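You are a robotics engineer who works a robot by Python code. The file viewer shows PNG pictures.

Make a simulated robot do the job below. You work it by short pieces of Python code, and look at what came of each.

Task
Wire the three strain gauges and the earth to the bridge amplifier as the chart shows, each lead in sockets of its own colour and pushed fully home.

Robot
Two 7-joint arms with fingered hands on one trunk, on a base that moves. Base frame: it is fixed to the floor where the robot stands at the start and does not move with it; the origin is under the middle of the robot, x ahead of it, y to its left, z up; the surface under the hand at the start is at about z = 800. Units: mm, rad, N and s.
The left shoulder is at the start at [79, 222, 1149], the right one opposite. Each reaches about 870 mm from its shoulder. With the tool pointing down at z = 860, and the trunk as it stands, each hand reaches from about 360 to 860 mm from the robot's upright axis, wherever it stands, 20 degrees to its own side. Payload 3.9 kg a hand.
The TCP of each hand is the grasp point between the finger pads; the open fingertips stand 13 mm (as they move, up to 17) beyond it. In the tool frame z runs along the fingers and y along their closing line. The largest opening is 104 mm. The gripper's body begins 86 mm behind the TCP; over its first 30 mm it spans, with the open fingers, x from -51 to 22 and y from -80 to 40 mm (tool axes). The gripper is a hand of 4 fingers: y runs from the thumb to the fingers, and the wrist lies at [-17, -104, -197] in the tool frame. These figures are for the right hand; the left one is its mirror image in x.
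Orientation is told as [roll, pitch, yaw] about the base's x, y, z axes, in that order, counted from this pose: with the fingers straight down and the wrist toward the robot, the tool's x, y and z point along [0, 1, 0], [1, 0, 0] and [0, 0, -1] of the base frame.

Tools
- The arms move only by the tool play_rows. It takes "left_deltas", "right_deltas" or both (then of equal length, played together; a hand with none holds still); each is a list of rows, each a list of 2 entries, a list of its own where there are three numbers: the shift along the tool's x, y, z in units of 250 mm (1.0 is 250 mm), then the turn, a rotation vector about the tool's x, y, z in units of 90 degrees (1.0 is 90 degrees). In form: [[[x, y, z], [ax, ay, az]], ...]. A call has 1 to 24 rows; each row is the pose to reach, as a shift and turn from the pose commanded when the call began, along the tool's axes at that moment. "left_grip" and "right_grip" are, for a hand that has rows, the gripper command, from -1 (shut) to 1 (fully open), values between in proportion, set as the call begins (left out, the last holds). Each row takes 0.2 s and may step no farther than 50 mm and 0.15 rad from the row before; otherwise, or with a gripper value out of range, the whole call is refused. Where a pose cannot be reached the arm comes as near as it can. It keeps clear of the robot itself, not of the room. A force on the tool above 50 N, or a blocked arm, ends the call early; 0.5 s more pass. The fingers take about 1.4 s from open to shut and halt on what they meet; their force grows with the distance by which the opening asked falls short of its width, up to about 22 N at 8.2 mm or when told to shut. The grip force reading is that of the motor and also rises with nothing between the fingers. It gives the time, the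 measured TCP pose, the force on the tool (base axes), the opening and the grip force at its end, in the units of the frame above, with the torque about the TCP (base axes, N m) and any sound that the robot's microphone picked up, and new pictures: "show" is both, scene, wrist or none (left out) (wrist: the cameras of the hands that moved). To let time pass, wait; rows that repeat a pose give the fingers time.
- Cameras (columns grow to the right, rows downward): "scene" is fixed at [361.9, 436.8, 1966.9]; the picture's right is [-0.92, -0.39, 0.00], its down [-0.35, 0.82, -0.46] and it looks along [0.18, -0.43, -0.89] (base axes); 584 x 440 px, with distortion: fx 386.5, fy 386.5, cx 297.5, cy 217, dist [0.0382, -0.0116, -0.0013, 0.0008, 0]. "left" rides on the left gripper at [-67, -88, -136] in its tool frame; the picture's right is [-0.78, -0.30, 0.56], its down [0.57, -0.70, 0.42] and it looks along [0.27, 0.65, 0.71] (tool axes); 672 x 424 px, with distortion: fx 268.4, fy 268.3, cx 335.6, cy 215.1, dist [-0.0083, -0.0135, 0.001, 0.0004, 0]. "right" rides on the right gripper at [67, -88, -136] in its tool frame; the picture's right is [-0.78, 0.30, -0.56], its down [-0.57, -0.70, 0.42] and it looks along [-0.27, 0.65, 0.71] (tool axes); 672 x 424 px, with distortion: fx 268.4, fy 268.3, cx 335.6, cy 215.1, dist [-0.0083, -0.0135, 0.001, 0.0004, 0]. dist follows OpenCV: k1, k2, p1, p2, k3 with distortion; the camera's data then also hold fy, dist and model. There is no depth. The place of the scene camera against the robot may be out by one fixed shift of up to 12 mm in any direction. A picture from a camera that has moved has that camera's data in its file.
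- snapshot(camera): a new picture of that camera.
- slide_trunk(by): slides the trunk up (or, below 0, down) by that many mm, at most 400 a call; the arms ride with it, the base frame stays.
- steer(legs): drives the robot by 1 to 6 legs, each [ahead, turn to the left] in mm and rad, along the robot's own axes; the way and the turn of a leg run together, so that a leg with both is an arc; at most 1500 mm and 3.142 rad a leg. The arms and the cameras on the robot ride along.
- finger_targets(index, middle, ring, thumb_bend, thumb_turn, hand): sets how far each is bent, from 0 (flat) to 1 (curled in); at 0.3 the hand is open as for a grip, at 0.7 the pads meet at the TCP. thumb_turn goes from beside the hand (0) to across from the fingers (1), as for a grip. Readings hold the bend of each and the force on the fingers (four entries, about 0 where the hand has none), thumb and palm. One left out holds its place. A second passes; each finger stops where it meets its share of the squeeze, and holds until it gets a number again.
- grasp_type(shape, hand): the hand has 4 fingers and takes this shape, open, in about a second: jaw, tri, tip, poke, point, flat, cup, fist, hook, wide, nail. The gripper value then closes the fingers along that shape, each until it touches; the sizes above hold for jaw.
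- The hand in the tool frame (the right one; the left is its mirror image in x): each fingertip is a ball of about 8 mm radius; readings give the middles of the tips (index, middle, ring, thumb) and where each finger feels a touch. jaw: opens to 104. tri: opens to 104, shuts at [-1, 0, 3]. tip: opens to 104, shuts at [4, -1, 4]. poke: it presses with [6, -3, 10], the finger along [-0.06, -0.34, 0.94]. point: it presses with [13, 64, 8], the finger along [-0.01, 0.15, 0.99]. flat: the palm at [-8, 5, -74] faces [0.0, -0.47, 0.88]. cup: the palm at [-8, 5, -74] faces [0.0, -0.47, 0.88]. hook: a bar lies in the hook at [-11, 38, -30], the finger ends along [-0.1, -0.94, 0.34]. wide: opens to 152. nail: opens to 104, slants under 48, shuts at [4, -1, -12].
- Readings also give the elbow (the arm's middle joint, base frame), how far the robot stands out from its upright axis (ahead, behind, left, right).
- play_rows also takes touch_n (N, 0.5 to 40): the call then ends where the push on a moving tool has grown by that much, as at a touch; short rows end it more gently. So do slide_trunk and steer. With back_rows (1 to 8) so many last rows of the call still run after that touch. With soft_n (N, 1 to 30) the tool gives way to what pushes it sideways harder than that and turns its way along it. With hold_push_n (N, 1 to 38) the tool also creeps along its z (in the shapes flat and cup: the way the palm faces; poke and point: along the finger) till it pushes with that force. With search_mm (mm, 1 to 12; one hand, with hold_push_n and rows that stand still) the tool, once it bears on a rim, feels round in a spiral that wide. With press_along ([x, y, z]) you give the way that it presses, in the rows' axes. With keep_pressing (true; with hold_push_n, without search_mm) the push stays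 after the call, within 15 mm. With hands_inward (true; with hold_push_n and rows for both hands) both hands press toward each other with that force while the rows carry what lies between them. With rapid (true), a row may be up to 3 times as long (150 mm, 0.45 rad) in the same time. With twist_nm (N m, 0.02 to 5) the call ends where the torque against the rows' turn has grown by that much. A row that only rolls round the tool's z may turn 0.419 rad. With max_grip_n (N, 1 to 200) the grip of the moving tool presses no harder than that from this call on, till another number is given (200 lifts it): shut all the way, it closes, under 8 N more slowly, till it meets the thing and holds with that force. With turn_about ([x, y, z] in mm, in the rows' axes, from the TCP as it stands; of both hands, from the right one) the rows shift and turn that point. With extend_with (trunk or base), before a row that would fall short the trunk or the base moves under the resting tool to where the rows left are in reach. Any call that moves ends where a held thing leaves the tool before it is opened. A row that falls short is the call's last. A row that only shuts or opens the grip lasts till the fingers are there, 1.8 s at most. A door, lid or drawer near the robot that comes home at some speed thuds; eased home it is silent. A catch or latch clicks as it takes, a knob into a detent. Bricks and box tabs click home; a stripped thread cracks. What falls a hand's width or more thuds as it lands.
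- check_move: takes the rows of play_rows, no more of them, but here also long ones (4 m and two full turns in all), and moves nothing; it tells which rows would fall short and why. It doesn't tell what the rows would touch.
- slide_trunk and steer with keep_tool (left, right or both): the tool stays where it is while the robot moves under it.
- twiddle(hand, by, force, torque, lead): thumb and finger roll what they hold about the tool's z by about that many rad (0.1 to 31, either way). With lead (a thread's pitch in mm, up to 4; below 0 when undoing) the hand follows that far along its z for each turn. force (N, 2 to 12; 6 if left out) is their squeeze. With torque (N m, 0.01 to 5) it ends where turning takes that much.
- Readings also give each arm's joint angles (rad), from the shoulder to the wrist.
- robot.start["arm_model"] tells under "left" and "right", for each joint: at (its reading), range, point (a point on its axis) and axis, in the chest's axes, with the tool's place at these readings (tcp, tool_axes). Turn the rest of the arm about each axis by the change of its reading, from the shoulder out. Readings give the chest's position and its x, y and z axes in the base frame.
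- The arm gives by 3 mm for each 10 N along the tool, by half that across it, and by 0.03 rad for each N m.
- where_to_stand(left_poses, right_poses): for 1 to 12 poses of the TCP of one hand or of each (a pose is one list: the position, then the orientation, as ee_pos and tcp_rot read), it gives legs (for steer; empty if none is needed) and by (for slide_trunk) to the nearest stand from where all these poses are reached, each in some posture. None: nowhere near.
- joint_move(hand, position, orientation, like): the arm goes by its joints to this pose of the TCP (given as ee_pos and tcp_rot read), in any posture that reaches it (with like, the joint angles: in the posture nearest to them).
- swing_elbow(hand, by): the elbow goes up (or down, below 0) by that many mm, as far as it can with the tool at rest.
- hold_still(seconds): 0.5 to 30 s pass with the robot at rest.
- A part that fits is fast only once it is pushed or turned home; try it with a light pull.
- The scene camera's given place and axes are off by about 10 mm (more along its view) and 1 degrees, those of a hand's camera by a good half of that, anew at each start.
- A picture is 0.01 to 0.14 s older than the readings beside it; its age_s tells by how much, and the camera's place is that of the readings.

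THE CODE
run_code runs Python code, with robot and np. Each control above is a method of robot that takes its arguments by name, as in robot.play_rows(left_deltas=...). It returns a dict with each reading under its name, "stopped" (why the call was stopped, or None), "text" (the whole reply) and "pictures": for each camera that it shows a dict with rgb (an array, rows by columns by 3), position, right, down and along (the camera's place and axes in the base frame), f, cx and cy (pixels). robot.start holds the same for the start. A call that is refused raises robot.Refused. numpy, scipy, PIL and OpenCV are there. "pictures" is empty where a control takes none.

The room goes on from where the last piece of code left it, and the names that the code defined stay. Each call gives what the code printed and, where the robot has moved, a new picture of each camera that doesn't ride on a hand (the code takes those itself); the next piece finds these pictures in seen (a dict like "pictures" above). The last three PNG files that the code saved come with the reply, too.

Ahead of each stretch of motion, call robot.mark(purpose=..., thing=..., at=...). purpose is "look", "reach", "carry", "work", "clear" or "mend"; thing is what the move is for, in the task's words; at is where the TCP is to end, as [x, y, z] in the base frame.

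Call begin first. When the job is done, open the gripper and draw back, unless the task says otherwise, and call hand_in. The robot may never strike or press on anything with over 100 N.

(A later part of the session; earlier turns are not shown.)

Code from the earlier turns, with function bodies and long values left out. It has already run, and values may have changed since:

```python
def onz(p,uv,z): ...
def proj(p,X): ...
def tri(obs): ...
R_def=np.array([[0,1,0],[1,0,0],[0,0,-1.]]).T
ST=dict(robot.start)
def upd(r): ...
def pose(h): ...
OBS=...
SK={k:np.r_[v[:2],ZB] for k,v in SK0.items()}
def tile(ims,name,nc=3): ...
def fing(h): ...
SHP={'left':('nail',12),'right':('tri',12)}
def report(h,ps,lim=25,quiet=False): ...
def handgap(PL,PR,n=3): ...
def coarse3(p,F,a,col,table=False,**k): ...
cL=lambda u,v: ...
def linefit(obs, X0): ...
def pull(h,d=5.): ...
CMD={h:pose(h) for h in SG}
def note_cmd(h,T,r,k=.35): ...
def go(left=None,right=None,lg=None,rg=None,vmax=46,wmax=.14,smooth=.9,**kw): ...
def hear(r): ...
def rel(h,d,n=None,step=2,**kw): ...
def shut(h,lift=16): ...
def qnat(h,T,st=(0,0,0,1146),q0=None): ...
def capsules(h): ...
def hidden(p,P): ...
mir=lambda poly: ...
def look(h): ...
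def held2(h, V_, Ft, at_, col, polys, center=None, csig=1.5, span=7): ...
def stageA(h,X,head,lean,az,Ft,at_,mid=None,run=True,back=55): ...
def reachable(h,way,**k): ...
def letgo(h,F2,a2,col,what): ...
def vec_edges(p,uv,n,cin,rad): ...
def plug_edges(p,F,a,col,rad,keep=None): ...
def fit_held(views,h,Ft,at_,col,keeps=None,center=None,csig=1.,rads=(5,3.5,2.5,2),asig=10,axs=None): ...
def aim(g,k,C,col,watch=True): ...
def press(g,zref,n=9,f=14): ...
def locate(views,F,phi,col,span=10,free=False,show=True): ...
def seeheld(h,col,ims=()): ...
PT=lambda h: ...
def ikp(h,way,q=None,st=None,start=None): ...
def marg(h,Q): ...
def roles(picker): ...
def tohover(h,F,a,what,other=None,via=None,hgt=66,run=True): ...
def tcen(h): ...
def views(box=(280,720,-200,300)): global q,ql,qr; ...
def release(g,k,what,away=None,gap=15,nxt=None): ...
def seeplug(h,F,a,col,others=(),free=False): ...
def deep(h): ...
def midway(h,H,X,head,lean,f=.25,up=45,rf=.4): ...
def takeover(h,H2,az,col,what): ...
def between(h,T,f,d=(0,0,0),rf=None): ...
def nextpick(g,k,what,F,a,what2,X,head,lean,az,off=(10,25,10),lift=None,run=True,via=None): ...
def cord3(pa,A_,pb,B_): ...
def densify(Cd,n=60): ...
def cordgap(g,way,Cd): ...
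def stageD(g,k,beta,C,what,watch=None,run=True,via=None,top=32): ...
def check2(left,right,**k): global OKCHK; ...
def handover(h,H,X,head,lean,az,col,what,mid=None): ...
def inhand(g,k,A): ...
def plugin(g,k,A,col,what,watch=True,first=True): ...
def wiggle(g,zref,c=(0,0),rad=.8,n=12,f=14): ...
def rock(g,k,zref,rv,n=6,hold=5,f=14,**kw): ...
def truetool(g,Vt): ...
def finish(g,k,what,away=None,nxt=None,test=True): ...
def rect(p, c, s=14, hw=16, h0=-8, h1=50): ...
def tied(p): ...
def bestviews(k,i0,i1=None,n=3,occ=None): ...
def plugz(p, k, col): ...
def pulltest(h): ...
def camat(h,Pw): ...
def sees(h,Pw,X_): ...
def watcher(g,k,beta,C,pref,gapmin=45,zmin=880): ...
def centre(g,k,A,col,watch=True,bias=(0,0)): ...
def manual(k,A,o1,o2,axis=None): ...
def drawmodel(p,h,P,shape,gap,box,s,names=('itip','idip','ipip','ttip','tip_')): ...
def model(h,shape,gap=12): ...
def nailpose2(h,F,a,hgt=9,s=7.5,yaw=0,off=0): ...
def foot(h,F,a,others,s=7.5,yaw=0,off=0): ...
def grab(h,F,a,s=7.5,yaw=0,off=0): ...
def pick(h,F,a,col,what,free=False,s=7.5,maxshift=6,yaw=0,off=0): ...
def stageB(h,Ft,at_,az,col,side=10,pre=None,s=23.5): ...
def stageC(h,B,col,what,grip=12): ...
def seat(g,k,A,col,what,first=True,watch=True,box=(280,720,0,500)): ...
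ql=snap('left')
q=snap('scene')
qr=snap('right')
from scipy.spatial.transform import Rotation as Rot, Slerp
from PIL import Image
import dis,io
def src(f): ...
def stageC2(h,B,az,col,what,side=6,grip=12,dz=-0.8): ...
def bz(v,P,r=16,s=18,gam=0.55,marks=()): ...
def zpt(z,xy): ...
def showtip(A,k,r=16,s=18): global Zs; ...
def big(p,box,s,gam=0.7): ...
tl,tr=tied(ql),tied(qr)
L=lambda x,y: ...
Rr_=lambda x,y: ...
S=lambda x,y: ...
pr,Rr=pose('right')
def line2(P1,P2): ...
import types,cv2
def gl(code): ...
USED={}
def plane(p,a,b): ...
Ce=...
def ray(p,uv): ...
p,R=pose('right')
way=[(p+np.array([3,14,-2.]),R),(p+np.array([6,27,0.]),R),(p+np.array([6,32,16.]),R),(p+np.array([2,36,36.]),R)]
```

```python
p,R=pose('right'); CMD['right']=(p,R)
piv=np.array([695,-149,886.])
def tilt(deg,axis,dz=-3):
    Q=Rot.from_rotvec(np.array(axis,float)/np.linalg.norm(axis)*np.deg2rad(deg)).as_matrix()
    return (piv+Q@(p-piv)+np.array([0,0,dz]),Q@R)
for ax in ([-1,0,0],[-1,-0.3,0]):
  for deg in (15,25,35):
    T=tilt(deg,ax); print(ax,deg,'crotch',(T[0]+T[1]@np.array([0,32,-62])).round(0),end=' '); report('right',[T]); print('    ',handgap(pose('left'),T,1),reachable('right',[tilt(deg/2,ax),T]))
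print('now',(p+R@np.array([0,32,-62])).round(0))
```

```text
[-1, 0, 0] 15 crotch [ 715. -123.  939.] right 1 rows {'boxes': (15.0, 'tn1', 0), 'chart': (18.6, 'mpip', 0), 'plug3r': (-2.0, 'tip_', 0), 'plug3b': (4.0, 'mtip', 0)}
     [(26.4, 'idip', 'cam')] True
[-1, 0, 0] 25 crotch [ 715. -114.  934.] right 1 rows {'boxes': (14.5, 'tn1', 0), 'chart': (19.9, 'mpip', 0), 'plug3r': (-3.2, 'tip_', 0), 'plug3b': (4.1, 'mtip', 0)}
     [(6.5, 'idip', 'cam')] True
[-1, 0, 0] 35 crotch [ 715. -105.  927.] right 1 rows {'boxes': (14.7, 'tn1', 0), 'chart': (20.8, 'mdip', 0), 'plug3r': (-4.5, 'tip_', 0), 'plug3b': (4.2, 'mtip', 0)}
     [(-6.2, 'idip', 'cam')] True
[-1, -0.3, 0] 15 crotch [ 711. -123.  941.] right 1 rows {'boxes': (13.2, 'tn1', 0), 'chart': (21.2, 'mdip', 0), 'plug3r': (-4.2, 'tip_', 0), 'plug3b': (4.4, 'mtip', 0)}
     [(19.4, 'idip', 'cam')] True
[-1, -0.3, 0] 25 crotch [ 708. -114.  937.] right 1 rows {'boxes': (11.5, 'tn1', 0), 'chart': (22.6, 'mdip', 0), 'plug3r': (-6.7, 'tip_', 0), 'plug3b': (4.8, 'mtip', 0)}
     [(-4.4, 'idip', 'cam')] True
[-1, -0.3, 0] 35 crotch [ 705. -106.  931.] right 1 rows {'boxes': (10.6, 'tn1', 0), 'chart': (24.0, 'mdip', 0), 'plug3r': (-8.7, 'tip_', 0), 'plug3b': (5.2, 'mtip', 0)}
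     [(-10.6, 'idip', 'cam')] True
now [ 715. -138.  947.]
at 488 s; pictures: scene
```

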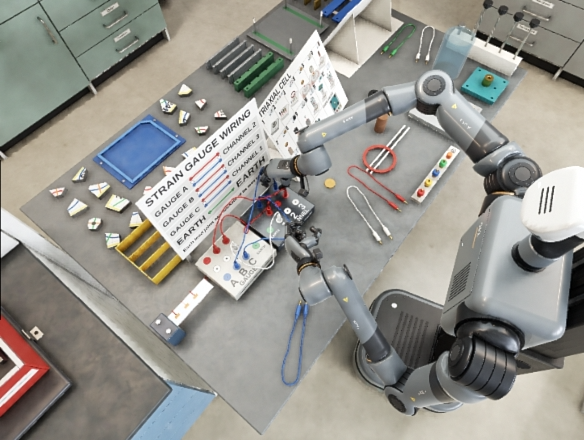

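```python
def tilt(deg,axis=(-1,0.1,0),dz=-2.5,dx=1.5):
    Q=Rot.from_rotvec(np.array(axis,float)/np.linalg.norm(axis)*np.deg2rad(deg)).as_matrix()
    return (piv+Q@(p-piv)+np.array([dx,0,dz]),Q@R)
wayR=[tilt(4,dz=-3,dx=0.5),tilt(14,dz=-3,dx=1),tilt(28,dz=-3)]
pl,Rl=CMD['left']
wayL=[(np.array([490,50,940.]),Rl)]
SHP['right']=('tri',24)
check2(wayL,wayR,vmax=12,wmax=0.06)
if OKCHK:
    go(left=wayL,right=wayR,vmax=12,wmax=0.06)
    fing('right')
    views((400,800,-250,250))
    c=proj(tied(ql),SK['3b']+[0,20,50]).astype(int)
    tile([big(ql,(c[0]-70,c[1]-70,c[0]+70,c[1]+70),6),big(qr,(270,90,490,330),4),big(q,(225,150,315,240),9)],'o.png',2)
```

```text
left 10 rows {}
right 10 rows {'boxes': (15.9, 'tn1', 7), 'chart': (19.2, 'mpip', 1), 'plug3r': (0.9, 'tip_', 9), 'plug3b': (1.3, 'mtip', 0)}
hands (60.3, 'idip', 'cam') 1
['every row is in reach']
left t 490.9 stop: None p [489.7, 49.1, 938.1] F [-0.7, 0.6, -0.6] T [0.02, 0.01, 0.02] gap 24.8 grip 0.0 ff [0.1, 0.0, 0.1, 0.0, 0.0, 0.0] q [-0.063, 0.401, -0.216, 2.32, 0.955, -1.019, 1.11]
   err [-0.3 -0.9 -1.9] [0.06 0.2  0.06]
right t 490.9 stop: None p [694.4, -144.3, 881.1] F [-1.0, -1.3, 4.8] T [0.11, 0.19, 0.02] gap 32.6 grip 0.4 ff [0.0, 0.1, 0.0, 0.1, 1.0, 0.1] q [1.712, 0.709, -1.854, 1.278, -2.091, 1.056, -2.206]
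   err [1.09 0.4  5.3 ] [ 0.07 -0.1  -0.1 ]
right bend [0.55, 0.53, 1.0, 0.62, 1.0] ff [0.0, 0.1, 0.0, 0.1, 1.0, 0.1] tips [9.1, 27.7, 3.7] [-1.2, -18.9, 3.3] touch [None, None, None, [4.7, -32.7, -10.6]] gap 32.6 F [-1.37, 0.81, -1.26]
at 491 s; pictures: scene, p.png, o.png
```

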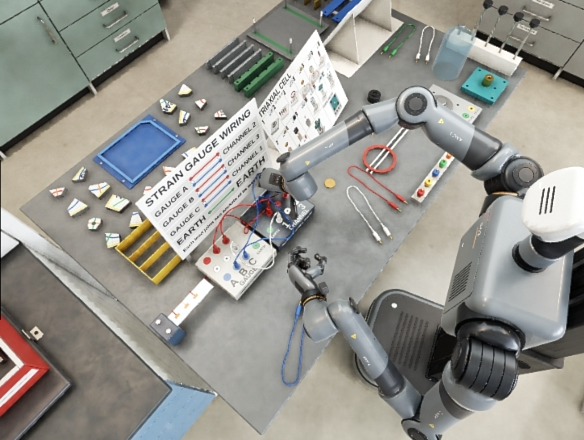

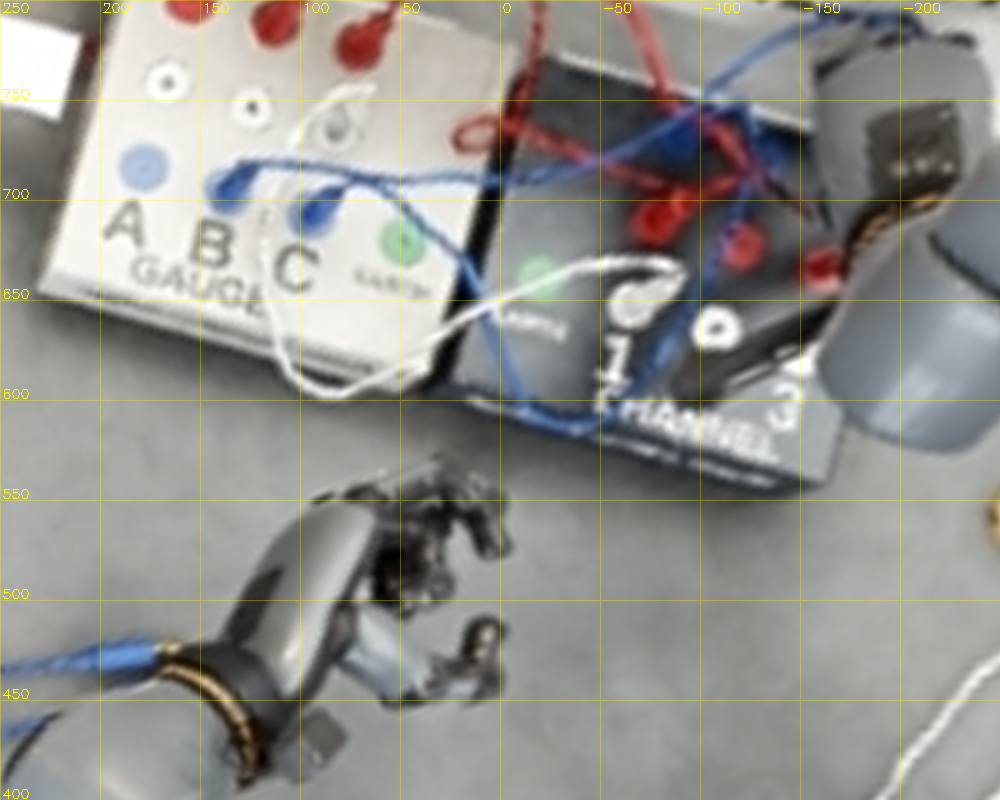

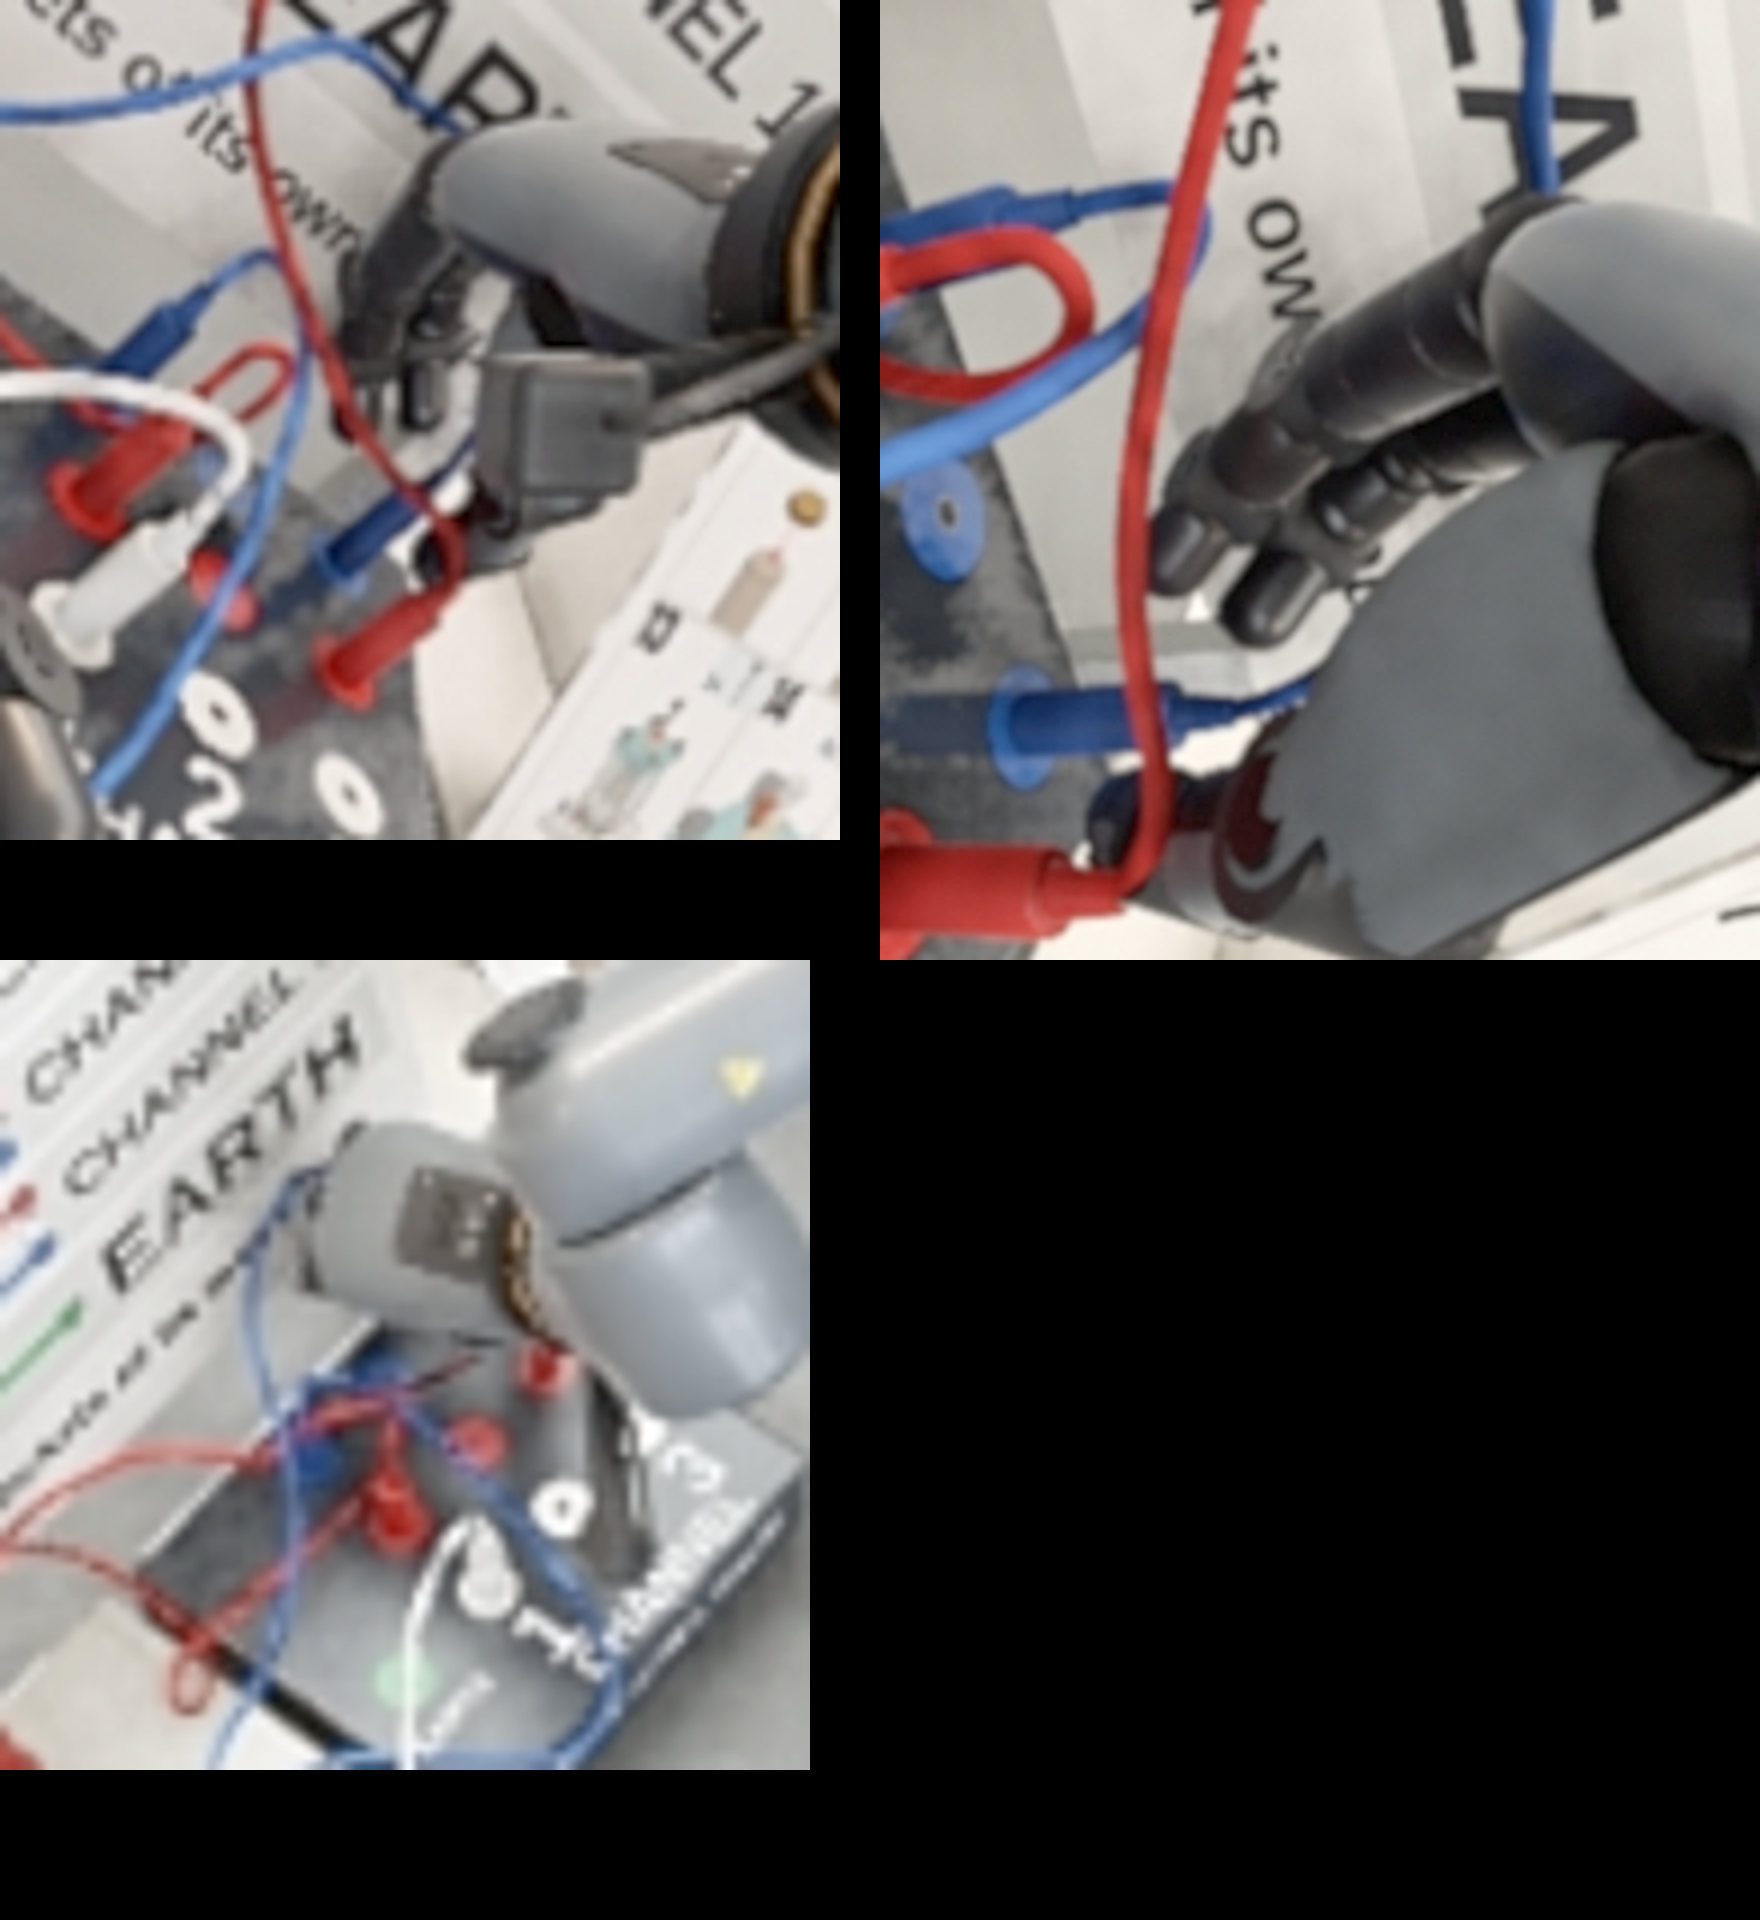

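```python
p,R=CMD['right']
ax=-R[:,2]; print(ax)
go(right=[(p+np.array([0,0,5.5]),R)],vmax=3)
p,R=CMD['right']
go(right=[(p+np.array([0,3,12.]),R),(p+np.array([-2,14,40.]),R)],vmax=3.5,touch_n=4.0)
fing('right')
def see3():
    views((400,800,-250,250))
    c=proj(tied(ql),SK['3b']+[0,20,60]).astype(int)
    tile([big(ql,(c[0]-70,c[1]-70,c[0]+70,c[1]+70),6),big(qr,(270,90,490,330),4)],'o.png',2)
see3()
```

```text
[-0.09  0.48  0.87]
right t 491.6 stop: None p [693.7, -145.6, 882.7] F [-0.3, -1.8, -0.6] T [0.08, 0.03, 0.05] gap 32.0 grip 0.1 ff [0.0, 0.0, 0.0, 0.1, 0.0, 0.0] q [1.717, 0.716, -1.854, 1.286, -2.089, 1.059, -2.206]
   err [-0.7 -1.3 -3.9] [ 0.    0.   -0.06]
right t 494.4 stop: stopped in row 12 (right hand): the force on the tool changed by as much as was asked; the commanded pose now lies on the row's line, as far along as the tool got p [691.1, -134.5, 910.5] F [-2.2, -0.3, -1.8] T [-0.01, 0.04, 0.0] gap 31.9 grip 0.1 ff [0.0, 0.0, 0.0, 0.0, 0.1, 0.0] q [1.759, 0.723, -1.833, 1.3, -2.054, 1.1, -2.236]
   err [ -0.6  -2.9 -12.2] [ 0.01 -0.06 -0.06]
  !! ["stopped in row 12 (right hand): the force on the tool changed by as much as was asked; the commanded pose now lies on the row's line, as far along as the tool got"]
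right bend [0.55, 0.54, 1.0, 0.63, 1.0] ff [0.0, 0.0, 0.0, 0.0, 0.1, 0.0] tips [9.1, 27.7, 3.7] [0.9, -18.5, 2.8] touch [None, None, None, [4.7, -32.7, -10.6]] gap 31.9 F [-1.37, 0.81, -1.26]
at 494 s; pictures: scene, p.png, o.png
```

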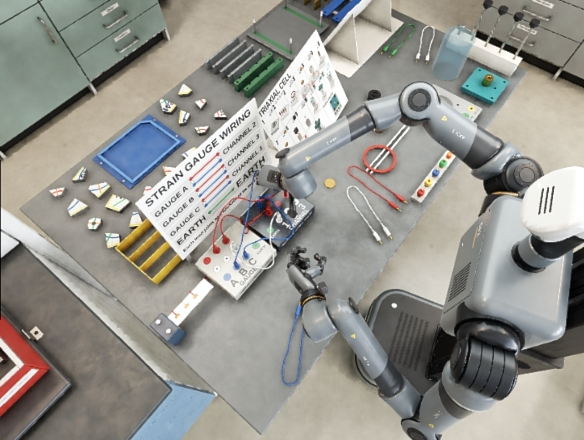

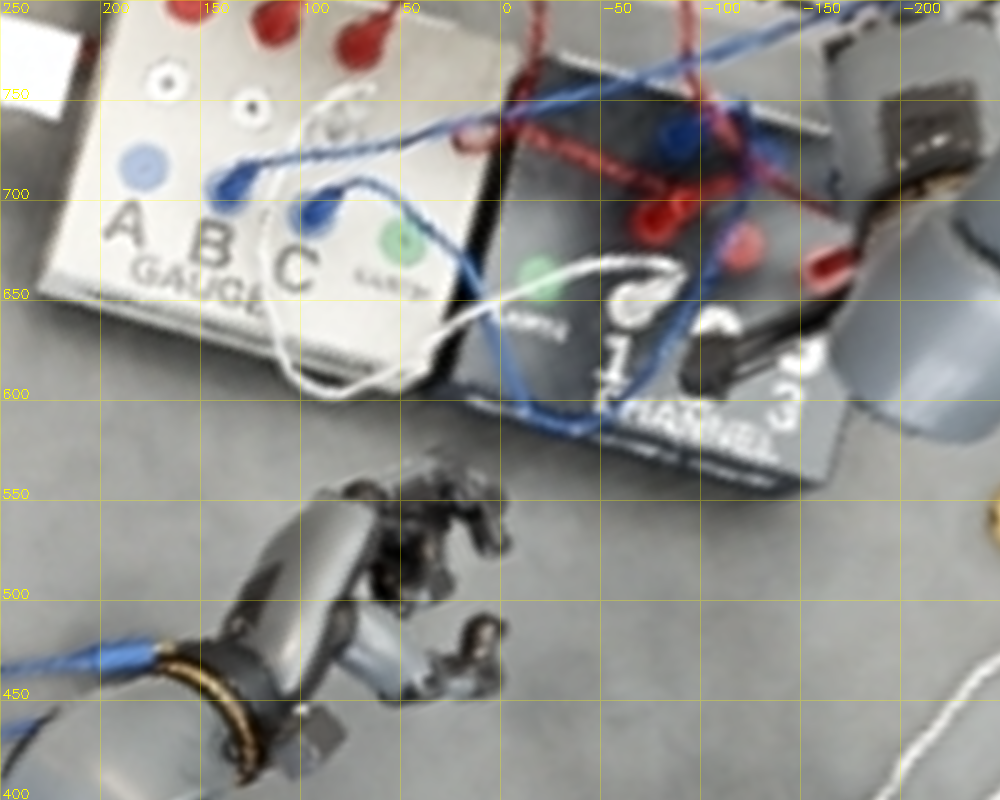

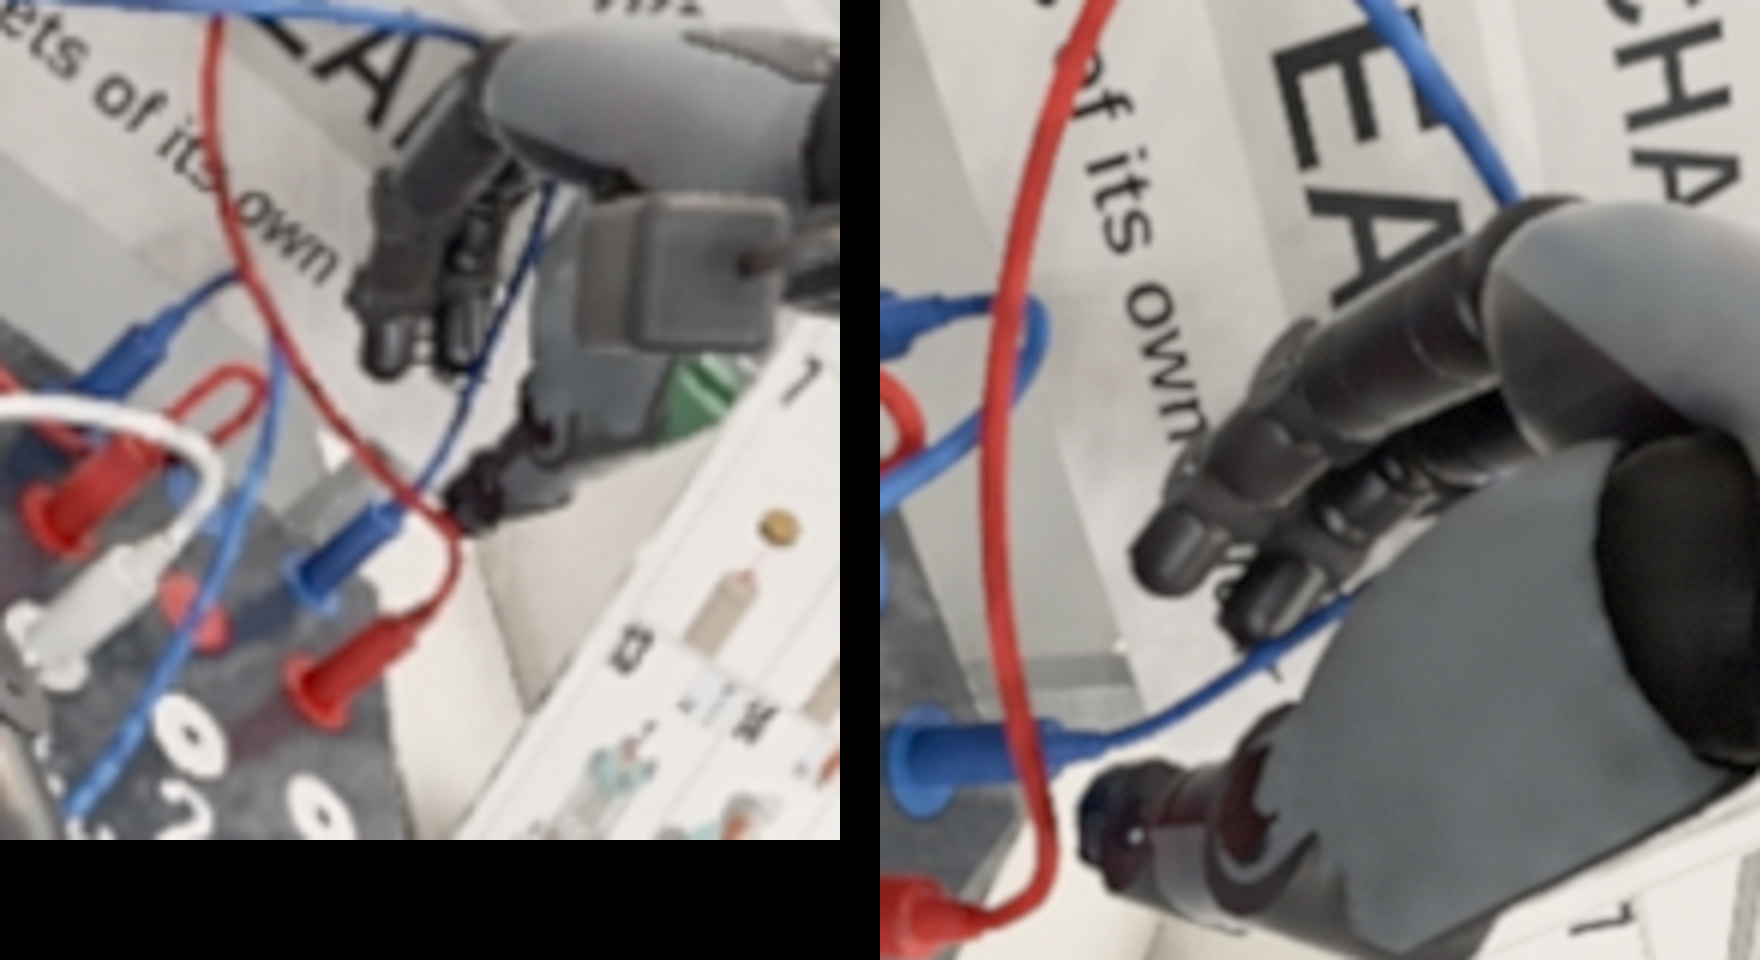

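```python
p,R=pose('right'); CMD['right']=(p,R)
cro=np.array([0,32,-64.]); c0=p+R@cro
P1=np.array([695,-149,886.]); P2=SK['Bb']+[0,0,42]
Ltot=lambda c:np.linalg.norm(c-P1)+np.linalg.norm(c-P2)
print(c0,Ltot(c0))
def Rhead(hd,pitch=0,roll=0):
    return Rot.from_euler('z',hd,degrees=True).as_matrix()@Rot.from_euler('yx',[pitch,roll],degrees=True).as_matrix()@R_def
SHP['right']=('tri',26)
def path(c1,R1,n=4,slack=5):
    s_=Slerp([0,1],Rot.from_matrix([R,R1])); out=[]
    for f in np.linspace(0,1,n+1)[1:]:
        c=c0*(1-f)+np.array([c1[0],c1[1],c0[2]])*f
        for _ in range(30): c[2]+=(Ltot(c0)-slack-Ltot(c))*0.7
        Rf=s_(f).as_matrix(); out.append((c-Rf@cro,Rf))
    return out
for hd in (50,60,70):
  for c1 in ([690,-60],[680,-20]):
    w=path(c1,Rhead(hd)); print(hd,c1,w[-1][0].round(0)); check2([CMD['left']],w)
```

```text
[ 717.09 -100.26  967.71] 359.0681949339069
50 [690, -60] [669. -85. 914.]
left 8 rows {}
right 8 rows {'triax': (24.4, 'w1', 7), 'plug1r': (17.6, 'in', 7), 'plug3r': (14.6, 'tn1', 0), 'plug3b': (24.5, 'mn', 0)}
hands (89.1, 'idip', 'cam') 0
['right hand would fall short: row 6, 7, 8 (row 6: joint 7 at its end (1 is at the shoulder); short by 11.0 mm and 0.192 rad; another posture of the arm reaches the last pose; with extend_with the robot looks for a place from which the rows are in reach)']
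50 [680, -20] [659. -45. 918.]
left 8 rows {}
right 8 rows {'plug1r': (19.1, 'in', 4), 'plug3r': (16.1, 'tn1', 0), 'plug1w': (21.8, 'tn1', 7)}
hands (86.8, 'idip', 'cam') 0
['right hand would fall short: row 6, 7, 8 (row 6: joint 7 at its end (1 is at the shoulder); short by 15.0 mm and 0.14 rad; another posture of the arm reaches the last pose; with extend_with the robot looks for a place from which the rows are in reach)']
60 [690, -60] [674. -88. 914.]
left 9 rows {}
right 9 rows {'triax': (9.7, 'wrist', 8), 'plug1r': (18.2, 'in', 8), 'plug3r': (14.7, 'tn1', 0), 'plug3b': (24.7, 'mn', 0)}
hands (89.4, 'idip', 'cam') 0
['right hand would fall short: row 5, 6, 7, 8, 9 (row 5: joint 7 at its end (1 is at the shoulder); short by 3.0 mm and 0.07 rad; another posture of the arm reaches the last pose; with extend_with the robot looks for a place from which the rows are in reach)']
60 [680, -20] [664. -48. 918.]
left 9 rows {}
right 9 rows {'plug1r': (19.7, 'in', 5), 'plug3r': (15.9, 'tn1', 0)}
hands (87.4, 'idip', 'cam') 0
['right hand would fall short: row 5, 6, 7, 8, 9 (row 5: joint 7 at its end (1 is at the shoulder); short by 3.0 mm and 0.035 rad; another posture of the arm reaches the last pose; with extend_with the robot looks for a place from which the rows are in reach)']
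70 [690, -60] [679. -90. 914.]
left 11 rows {}
right 11 rows {'triax': (-13.1, 'wrist', 10), 'plug1r': (18.9, 'in', 10), 'plug3r': (14.9, 'tn1', 0), 'plug3b': (24.8, 'mn', 0)}
hands (89.3, 'idip', 'cam') 0
['right hand would fall short: row 6, 7, 8, 9, 10, 11 (row 6: joint 7 at its end (1 is at the shoulder); short by 5.0 mm and 0.14 rad; another posture of the arm reaches the last pose; with extend_with the robot looks for a place from which the rows are in reach)']
70 [680, -20] [669. -50. 918.]
left 11 rows {}
right 11 rows {'triax': (21.4, 'wrist', 10), 'plug1r': (20.0, 'in', 6), 'plug3r': (15.7, 'tn1', 0)}
hands (87.6, 'idip', 'cam') 0
['right hand would fall short: row 6, 7, 8, 9, 10, 11 (row 6: joint 7 at its end (1 is at the shoulder); short by 8.0 mm and 0.122 rad; another posture of the arm reaches the last pose; with extend_with the robot looks for a place from which the rows are in reach)']
at 494 s; pictures: scene
```

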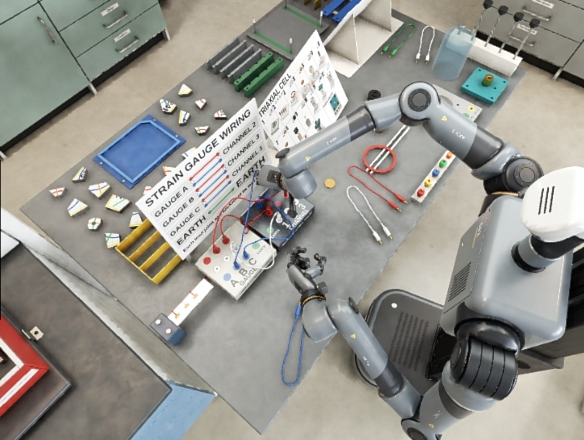

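```python
import contextlib
res=[]
for c1 in ([680,-20],[660,10]):
 for hd in (50,62,75):
  for pitch in (-12,-25):
    w=path(c1,Rhead(hd,pitch))
    s=io.StringIO()
    with contextlib.redirect_stdout(s): check2([CMD['left']],w)
    t=s.getvalue().split('\n')
    T=w[-1]; c=T[0]+T[1]@cro; u1=(P1-c)/np.linalg.norm(P1-c)@T[1]; u2=(P2-c)/np.linalg.norm(P2-c)@T[1]
    print(c1,hd,pitch,OKCHK,T[0].round(0),'u1',u1.round(2),'u2',u2.round(2),t[1][12:],t[2])
```

```text
[680, -20] 50 -12 False [668. -34. 912.] u1 [-0.59 -0.66  0.47] u2 [0.51 0.59 0.63]  {'plug1r': (18.1, 'tn2', 7), 'plug1b': (23.9, 'itip', 3), 'plug3r': (15.8, 'tn1', 0), 'plug1w': (14.6, 'tn1', 8)} hands (86.2, 'idip', 'cam') 0
[680, -20] 50 -25 True [679. -21. 910.] u1 [-0.59 -0.75  0.3 ] u2 [0.51 0.43 0.75] s {'plug1r': (7.1, 'tn2', 7), 'plug1b': (19.4, 'in', 3), 'plug3r': (15.8, 'tn1', 0), 'plug1w': (23.2, 'tn1', 7)} hands (85.7, 'idip', 'cam') 0
[680, -20] 62 -12 False [672. -36. 912.] u1 [-0.46 -0.77  0.44] u2 [0.35 0.67 0.65] s {'triax': (20.0, 'wrist', 9), 'plug1r': (13.7, 'tn2', 9), 'plug1b': (23.6, 'itip', 3), 'plug3r': (15.7, 'tn1', 0), 'plug1w': (18.9, 'tn1', 9)} hands (87.0, 'idip', 'cam') 0
[680, -20] 62 -25 False [679. -22. 910.] u1 [-0.46 -0.85  0.26] u2 [0.35 0.51 0.79] s {'triax': (19.2, 'wrist', 10), 'plug1r': (6.2, 'tn2', 8), 'plug1b': (19.6, 'in', 4), 'plug3r': (15.7, 'tn1', 0)} hands (86.5, 'idip', 'cam') 0
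[680, -20] 75 -12 False [675. -37. 912.] u1 [-0.3  -0.86  0.42] u2 [0.16 0.73 0.66] s {'triax': (-4.6, 'wrist', 11), 'plug1r': (10.2, 'tn2', 11), 'plug1b': (23.1, 'mn', 6), 'plug3r': (15.6, 'tn1', 0)} hands (87.6, 'idip', 'cam') 0
[680, -20] 75 -25 False [679. -22. 910.] u1 [-0.3  -0.93  0.22] u2 [0.16 0.56 0.81] s {'triax': (-20.0, 'wrist', 11), 'plug1r': (6.4, 'tn2', 9), 'plug1b': (19.3, 'in', 4), 'plug3r': (15.6, 'tn1', 0)} hands (87.3, 'idip', 'cam') 0
[660, 10] 50 -12 False [648.  -4. 908.] u1 [-0.69 -0.62  0.37] u2 [0.38 0.62 0.69]  {'plug1r': (19.7, 'in', 3), 'plug3r': (16.6, 'tn1', 0), 'plug1w': (11.9, 'tn2', 6)} hands (83.4, 'idip', 'cam') 1
[660, 10] 50 -25 True [659.   9. 905.] u1 [-0.69 -0.69  0.22] u2 [0.38 0.45 0.81] s {'plug1r': (16.3, 'tn2', 5), 'plug1b': (23.5, 'itip', 2), 'plug3r': (16.3, 'tn1', 0), 'plug1w': (14.3, 'tn1', 6)} hands (81.9, 'idip', 'cam') 1
[660, 10] 62 -12 False [652.  -6. 908.] u1 [-0.57 -0.75  0.34] u2 [0.21 0.68 0.7 ] s {'plug1r': (19.4, 'in', 4), 'plug3r': (16.3, 'tn1', 0), 'plug1w': (12.1, 'tn1', 7)} hands (85.2, 'idip', 'cam') 0
[660, 10] 62 -25 False [659.   8. 905.] u1 [-0.57 -0.81  0.16] u2 [0.21 0.51 0.84] s {'plug1r': (13.8, 'tn2', 6), 'plug1b': (23.7, 'in', 3), 'plug3r': (16.1, 'tn1', 0), 'plug1w': (15.6, 'tn1', 7)} hands (84.9, 'idip', 'cam') 0
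[660, 10] 75 -12 False [655.  -7. 908.] u1 [-0.4  -0.86  0.32] u2 [0.02 0.71 0.71] s {'triax': (24.6, 'wrist', 9), 'plug1r': (19.5, 'in', 5), 'plug3r': (15.9, 'tn1', 0), 'plug1w': (13.3, 'tn1', 9)} hands (86.1, 'idip', 'cam') 0
[660, 10] 75 -25 False [659.   8. 905.] u1 [-0.4  -0.91  0.11] u2 [0.02 0.53 0.85] s {'triax': (6.7, 'wrist', 10), 'plug1r': (11.5, 'tn2', 7), 'plug1b': (23.1, 'itip', 3), 'plug3r': (15.9, 'tn1', 0), 'plug1w': (17.3, 'tn1', 8)} hands (85.9, 'idip', 'cam') 0
at 494 s; pictures: scene
```

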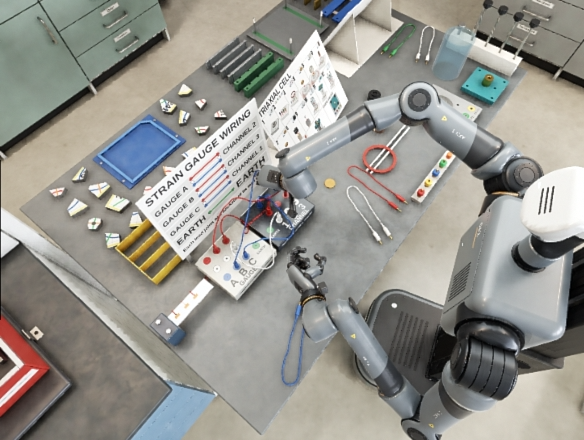

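```python
SHP['right']=('tri',60); report('right',[pose('right')]); SHP['right']=('tri',26)
upd(robot.finger_targets(index=1.0,middle=0.47,hand='right')); fing('right'); print(ST['right_contact_force'])
see3()
```

```text
right 1 rows {'chart': (12.8, 'mpip', 0), 'plug3r': (10.1, 'tn1', 0)}
right bend [0.73, 0.49, 1.0, 0.63, 1.0] ff [0.0, 0.1, 0.0, 0.1, 0.0, 0.1] tips [6.8, 5.0, -1.8] [0.9, -18.5, 2.8] touch [None, None, None, [4.7, -32.7, -10.6]] gap 10.4 F [-1.96, -0.71, -3.33]
[-2.5, -1.6, -4.0]
at 496 s; pictures: scene, p.png, o.png
```

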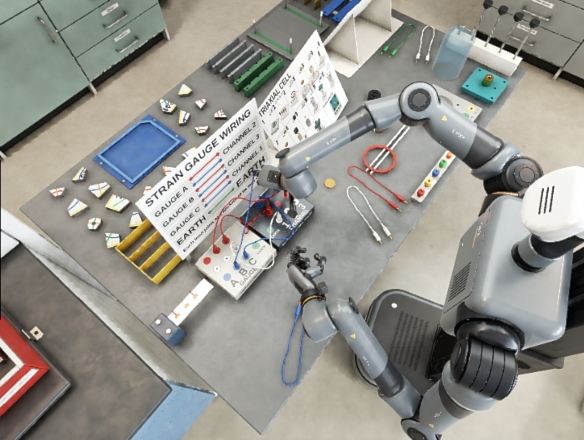

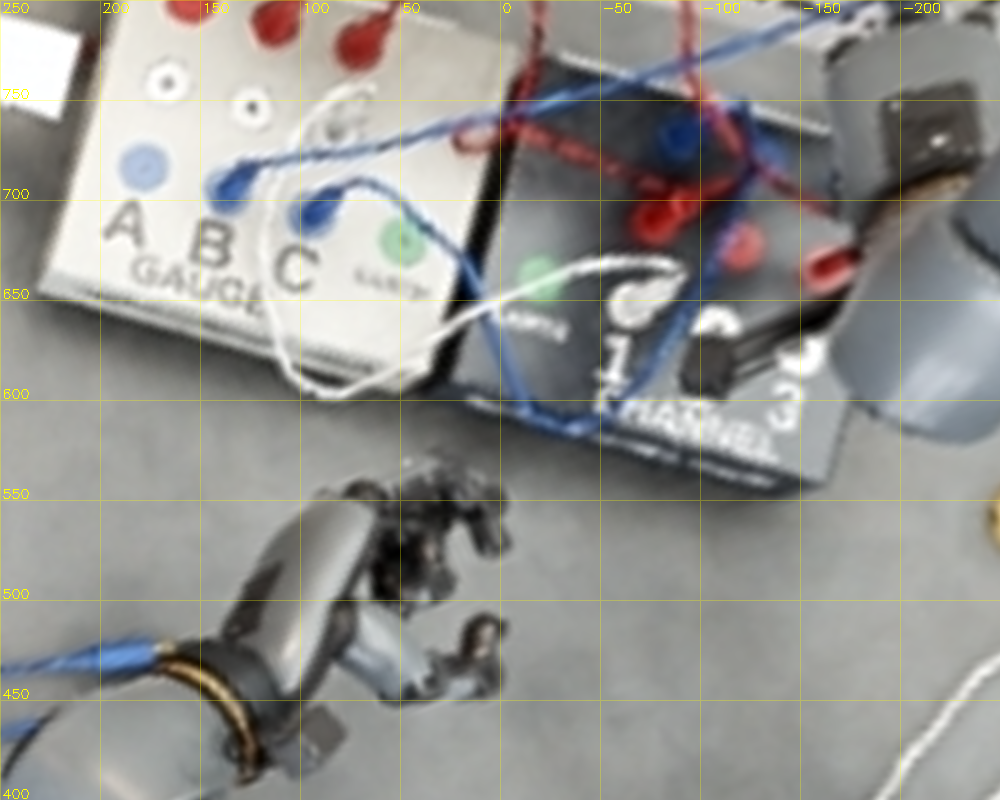

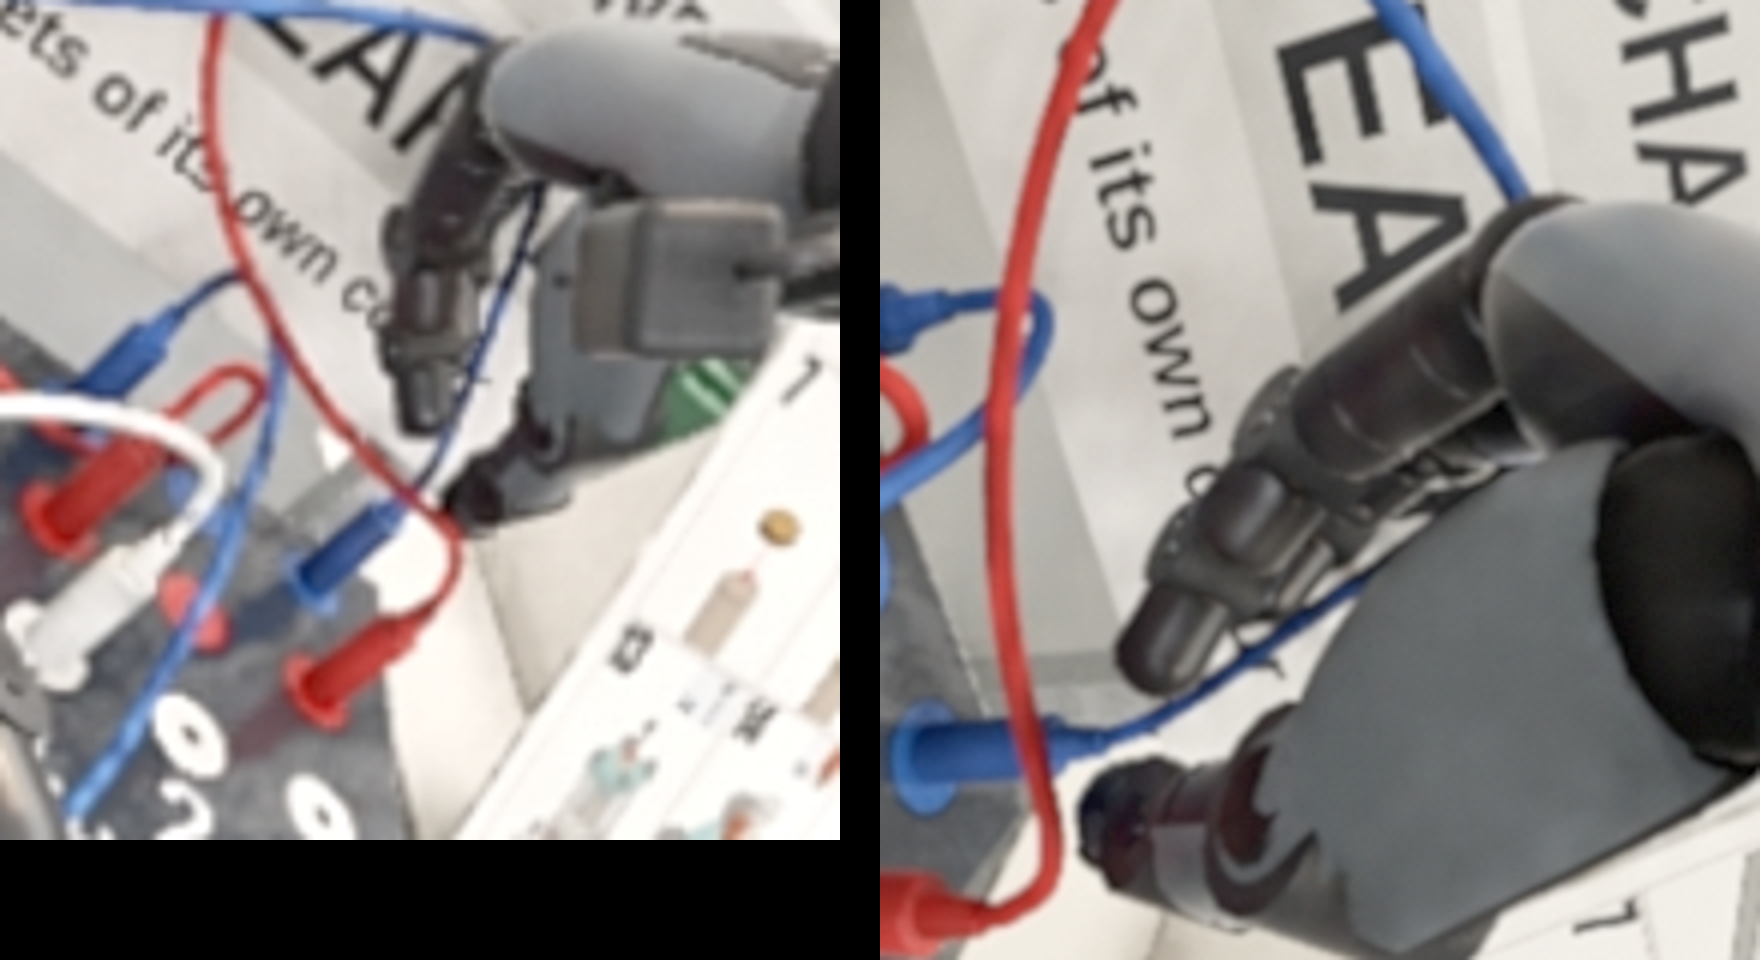

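```python
tl,tr=tied(ql),tied(qr); c=proj(tl,SK['3b']+[0,20,60]).astype(int)
L=lambda x,y:(c[0]-70+(x+.5)/6-.5,c[1]-70+(y+.5)/6-.5); Rr_=lambda x,y:(270+(x-880+.5)/4-.5,90+(y+.5)/4-.5)
pr,Rr=pose('right')
# use the raw right camera (fixed to the hand) for hand coordinates
x1,d1,s=line2(plane(tl,L(452,420),L(540,200)),plane(tr,Rr_(1180,705),Rr_(1362,583)))
x1=(x1-pr)@Rr; d1=d1@Rr; d1*=np.sign(-d1[2])
for z in (20,0,-20,-40,-60,-70,-80): print(z,(x1+d1*(z-x1[2])/d1[2]).round(1))
print(s,(SK['3b']+[0,0,42]-pr)@Rr)
x2,d2,s=line2(plane(tl,L(150,3),L(480,36)),plane(tr,Rr_(1375,0),Rr_(1520,190)))
x2=(x2-pr)@Rr; d2=d2@Rr
for x in (60,30,10,0,-10,-22): print(x,(x2+d2*(x-x2[0])/d2[0]).round(1))
print(s, ST['right_contact_force'],ST['right_wrist_torque'], np.array(ST['right_mean force'])@Rr, np.array(ST['right_wrist_torque'])@Rr)
Image.fromarray(big(q,(235,150,305,215),14)).save('o.png')
```

```text
20 [-13.4  18.1  20. ]
0 [-20.8  32.6   0. ]
-20 [-28.2  47.2 -20. ]
-40 [-35.5  61.7 -40. ]
-60 [-42.9  76.3 -60. ]
-70 [-46.6  83.5 -70. ]
-80 [-50.3  90.8 -80. ]
0.05385309712208462 [-4.16  1.78 29.99]
60 [ 60.   36.6 -85.7]
30 [ 30.   43.8 -78.4]
10 [ 10.   48.6 -73.5]
0 [  0.   51.  -71.1]
-10 [-10.   53.4 -68.7]
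-22 [-22.   56.3 -65.7]
0.2966375605465917 [-2.5, -1.6, -4.0] [-0.03, 0.04, -0.01] [ 1.15 -2.17  3.07] [ 0.04 -0.03 -0.01]
at 496 s; pictures: o.png
```

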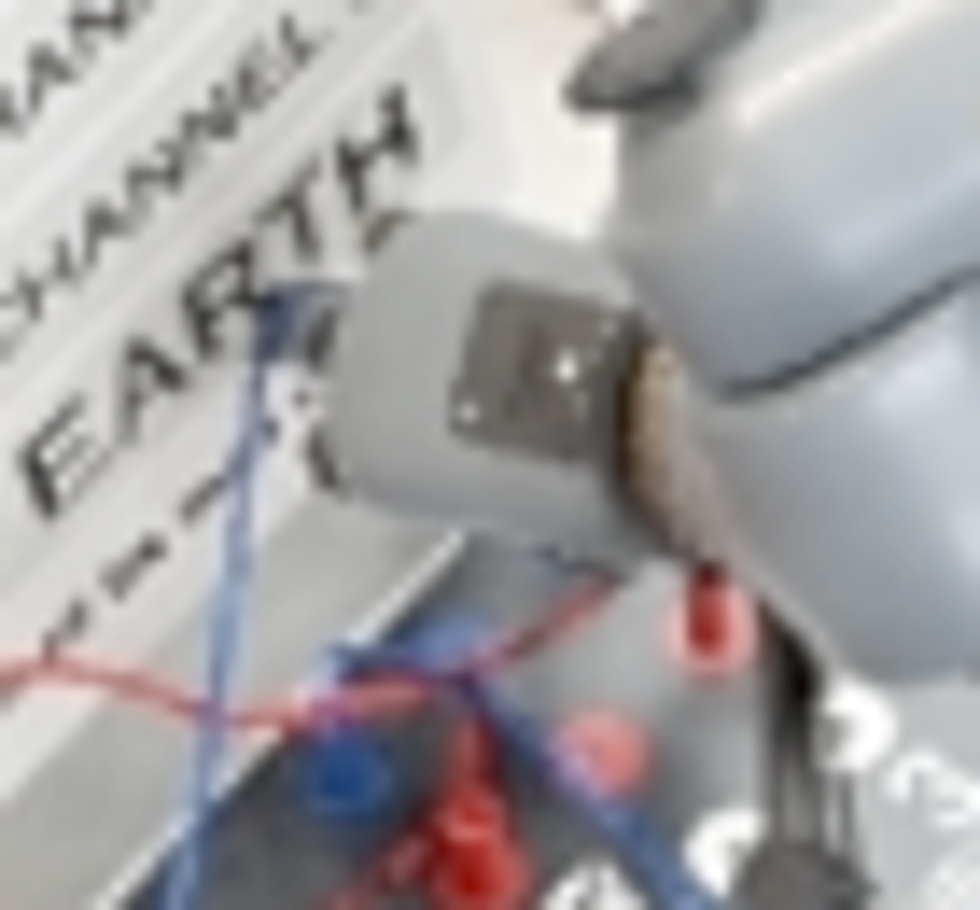

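```python
p,R=pose('right'); CMD['right']=(p,R)
cro=np.array([-22,30,-66.]); c0=p+R@cro; print(c0,Ltot(c0))
for sh in ([-20,8],[-28,10]):
    w=path(c0[:2]+sh,R,n=1,slack=4); T=w[-1]; print(T[0]-p,'plug in tool',((P1-T[0])@R).round(0))
    # ring finger stretched: spheres
    for nm,x,r_ in (('rtip.45',(-34,40,2),8),('rpip.45',(-35,44,-34),10),('rdip.45',(-35,44,-12),10),('rtip.3',(-35,60,0),8),('rpip.3',(-36,50,-38),10)):
        Xw=T[0]+R@np.array(x); print('   ',nm,Xw.round(0),end='')
    print()
print(type(OBS), OBS if len(str(OBS))<1500 else str(OBS)[:1500]); src(report)
```

```text
[ 716.73 -118.52  979.56] 383.16202160870864
[-20.     8.     3.23] plug in tool [-8. 20. 37.]
    rtip.45 [ 714. -153.  930.]    rpip.45 [ 714. -136.  962.]    rdip.45 [ 716. -146.  943.]    rtip.3 [ 733. -151.  933.]    rpip.3 [ 720. -134.  966.]
[-28.    10.     3.97] plug in tool [-10.  28.  39.]
    rtip.45 [ 706. -151.  931.]    rpip.45 [ 706. -134.  963.]    rdip.45 [ 708. -144.  944.]    rtip.3 [ 725. -149.  934.]    rpip.3 [ 712. -132.  967.]
<class 'dict'> {'table': ([279, -1100, 0], [1400, 610, np.float64(799.1696609022316)]), 'boxes': ([568, 10, 0], [733, 398, np.float64(844.0149040340419)]), 'beam': ([629, 416, 855], [672, 570, 864]), 'bench': ([480, 640, 0], [1500, 1500, 900]), 'post': ([610, 555, 0], [695, 605, 880]), 'tray': ([770, 350, 0], [900, 520, 850])}
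best enumerate ps () i p, R clear h, p R () o, N o items|self () k, d d argmin|self () j k, best J d, j best, k 0 bool(<) J J round float d, j () 1 () N, j i best, k J J quiet J print h len ps () 'rows' best items|self () k v k, v v 0 lim bool(<) J J k, v J v k () best v k
at 496 s; pictures: none, as the robot has not moved
```

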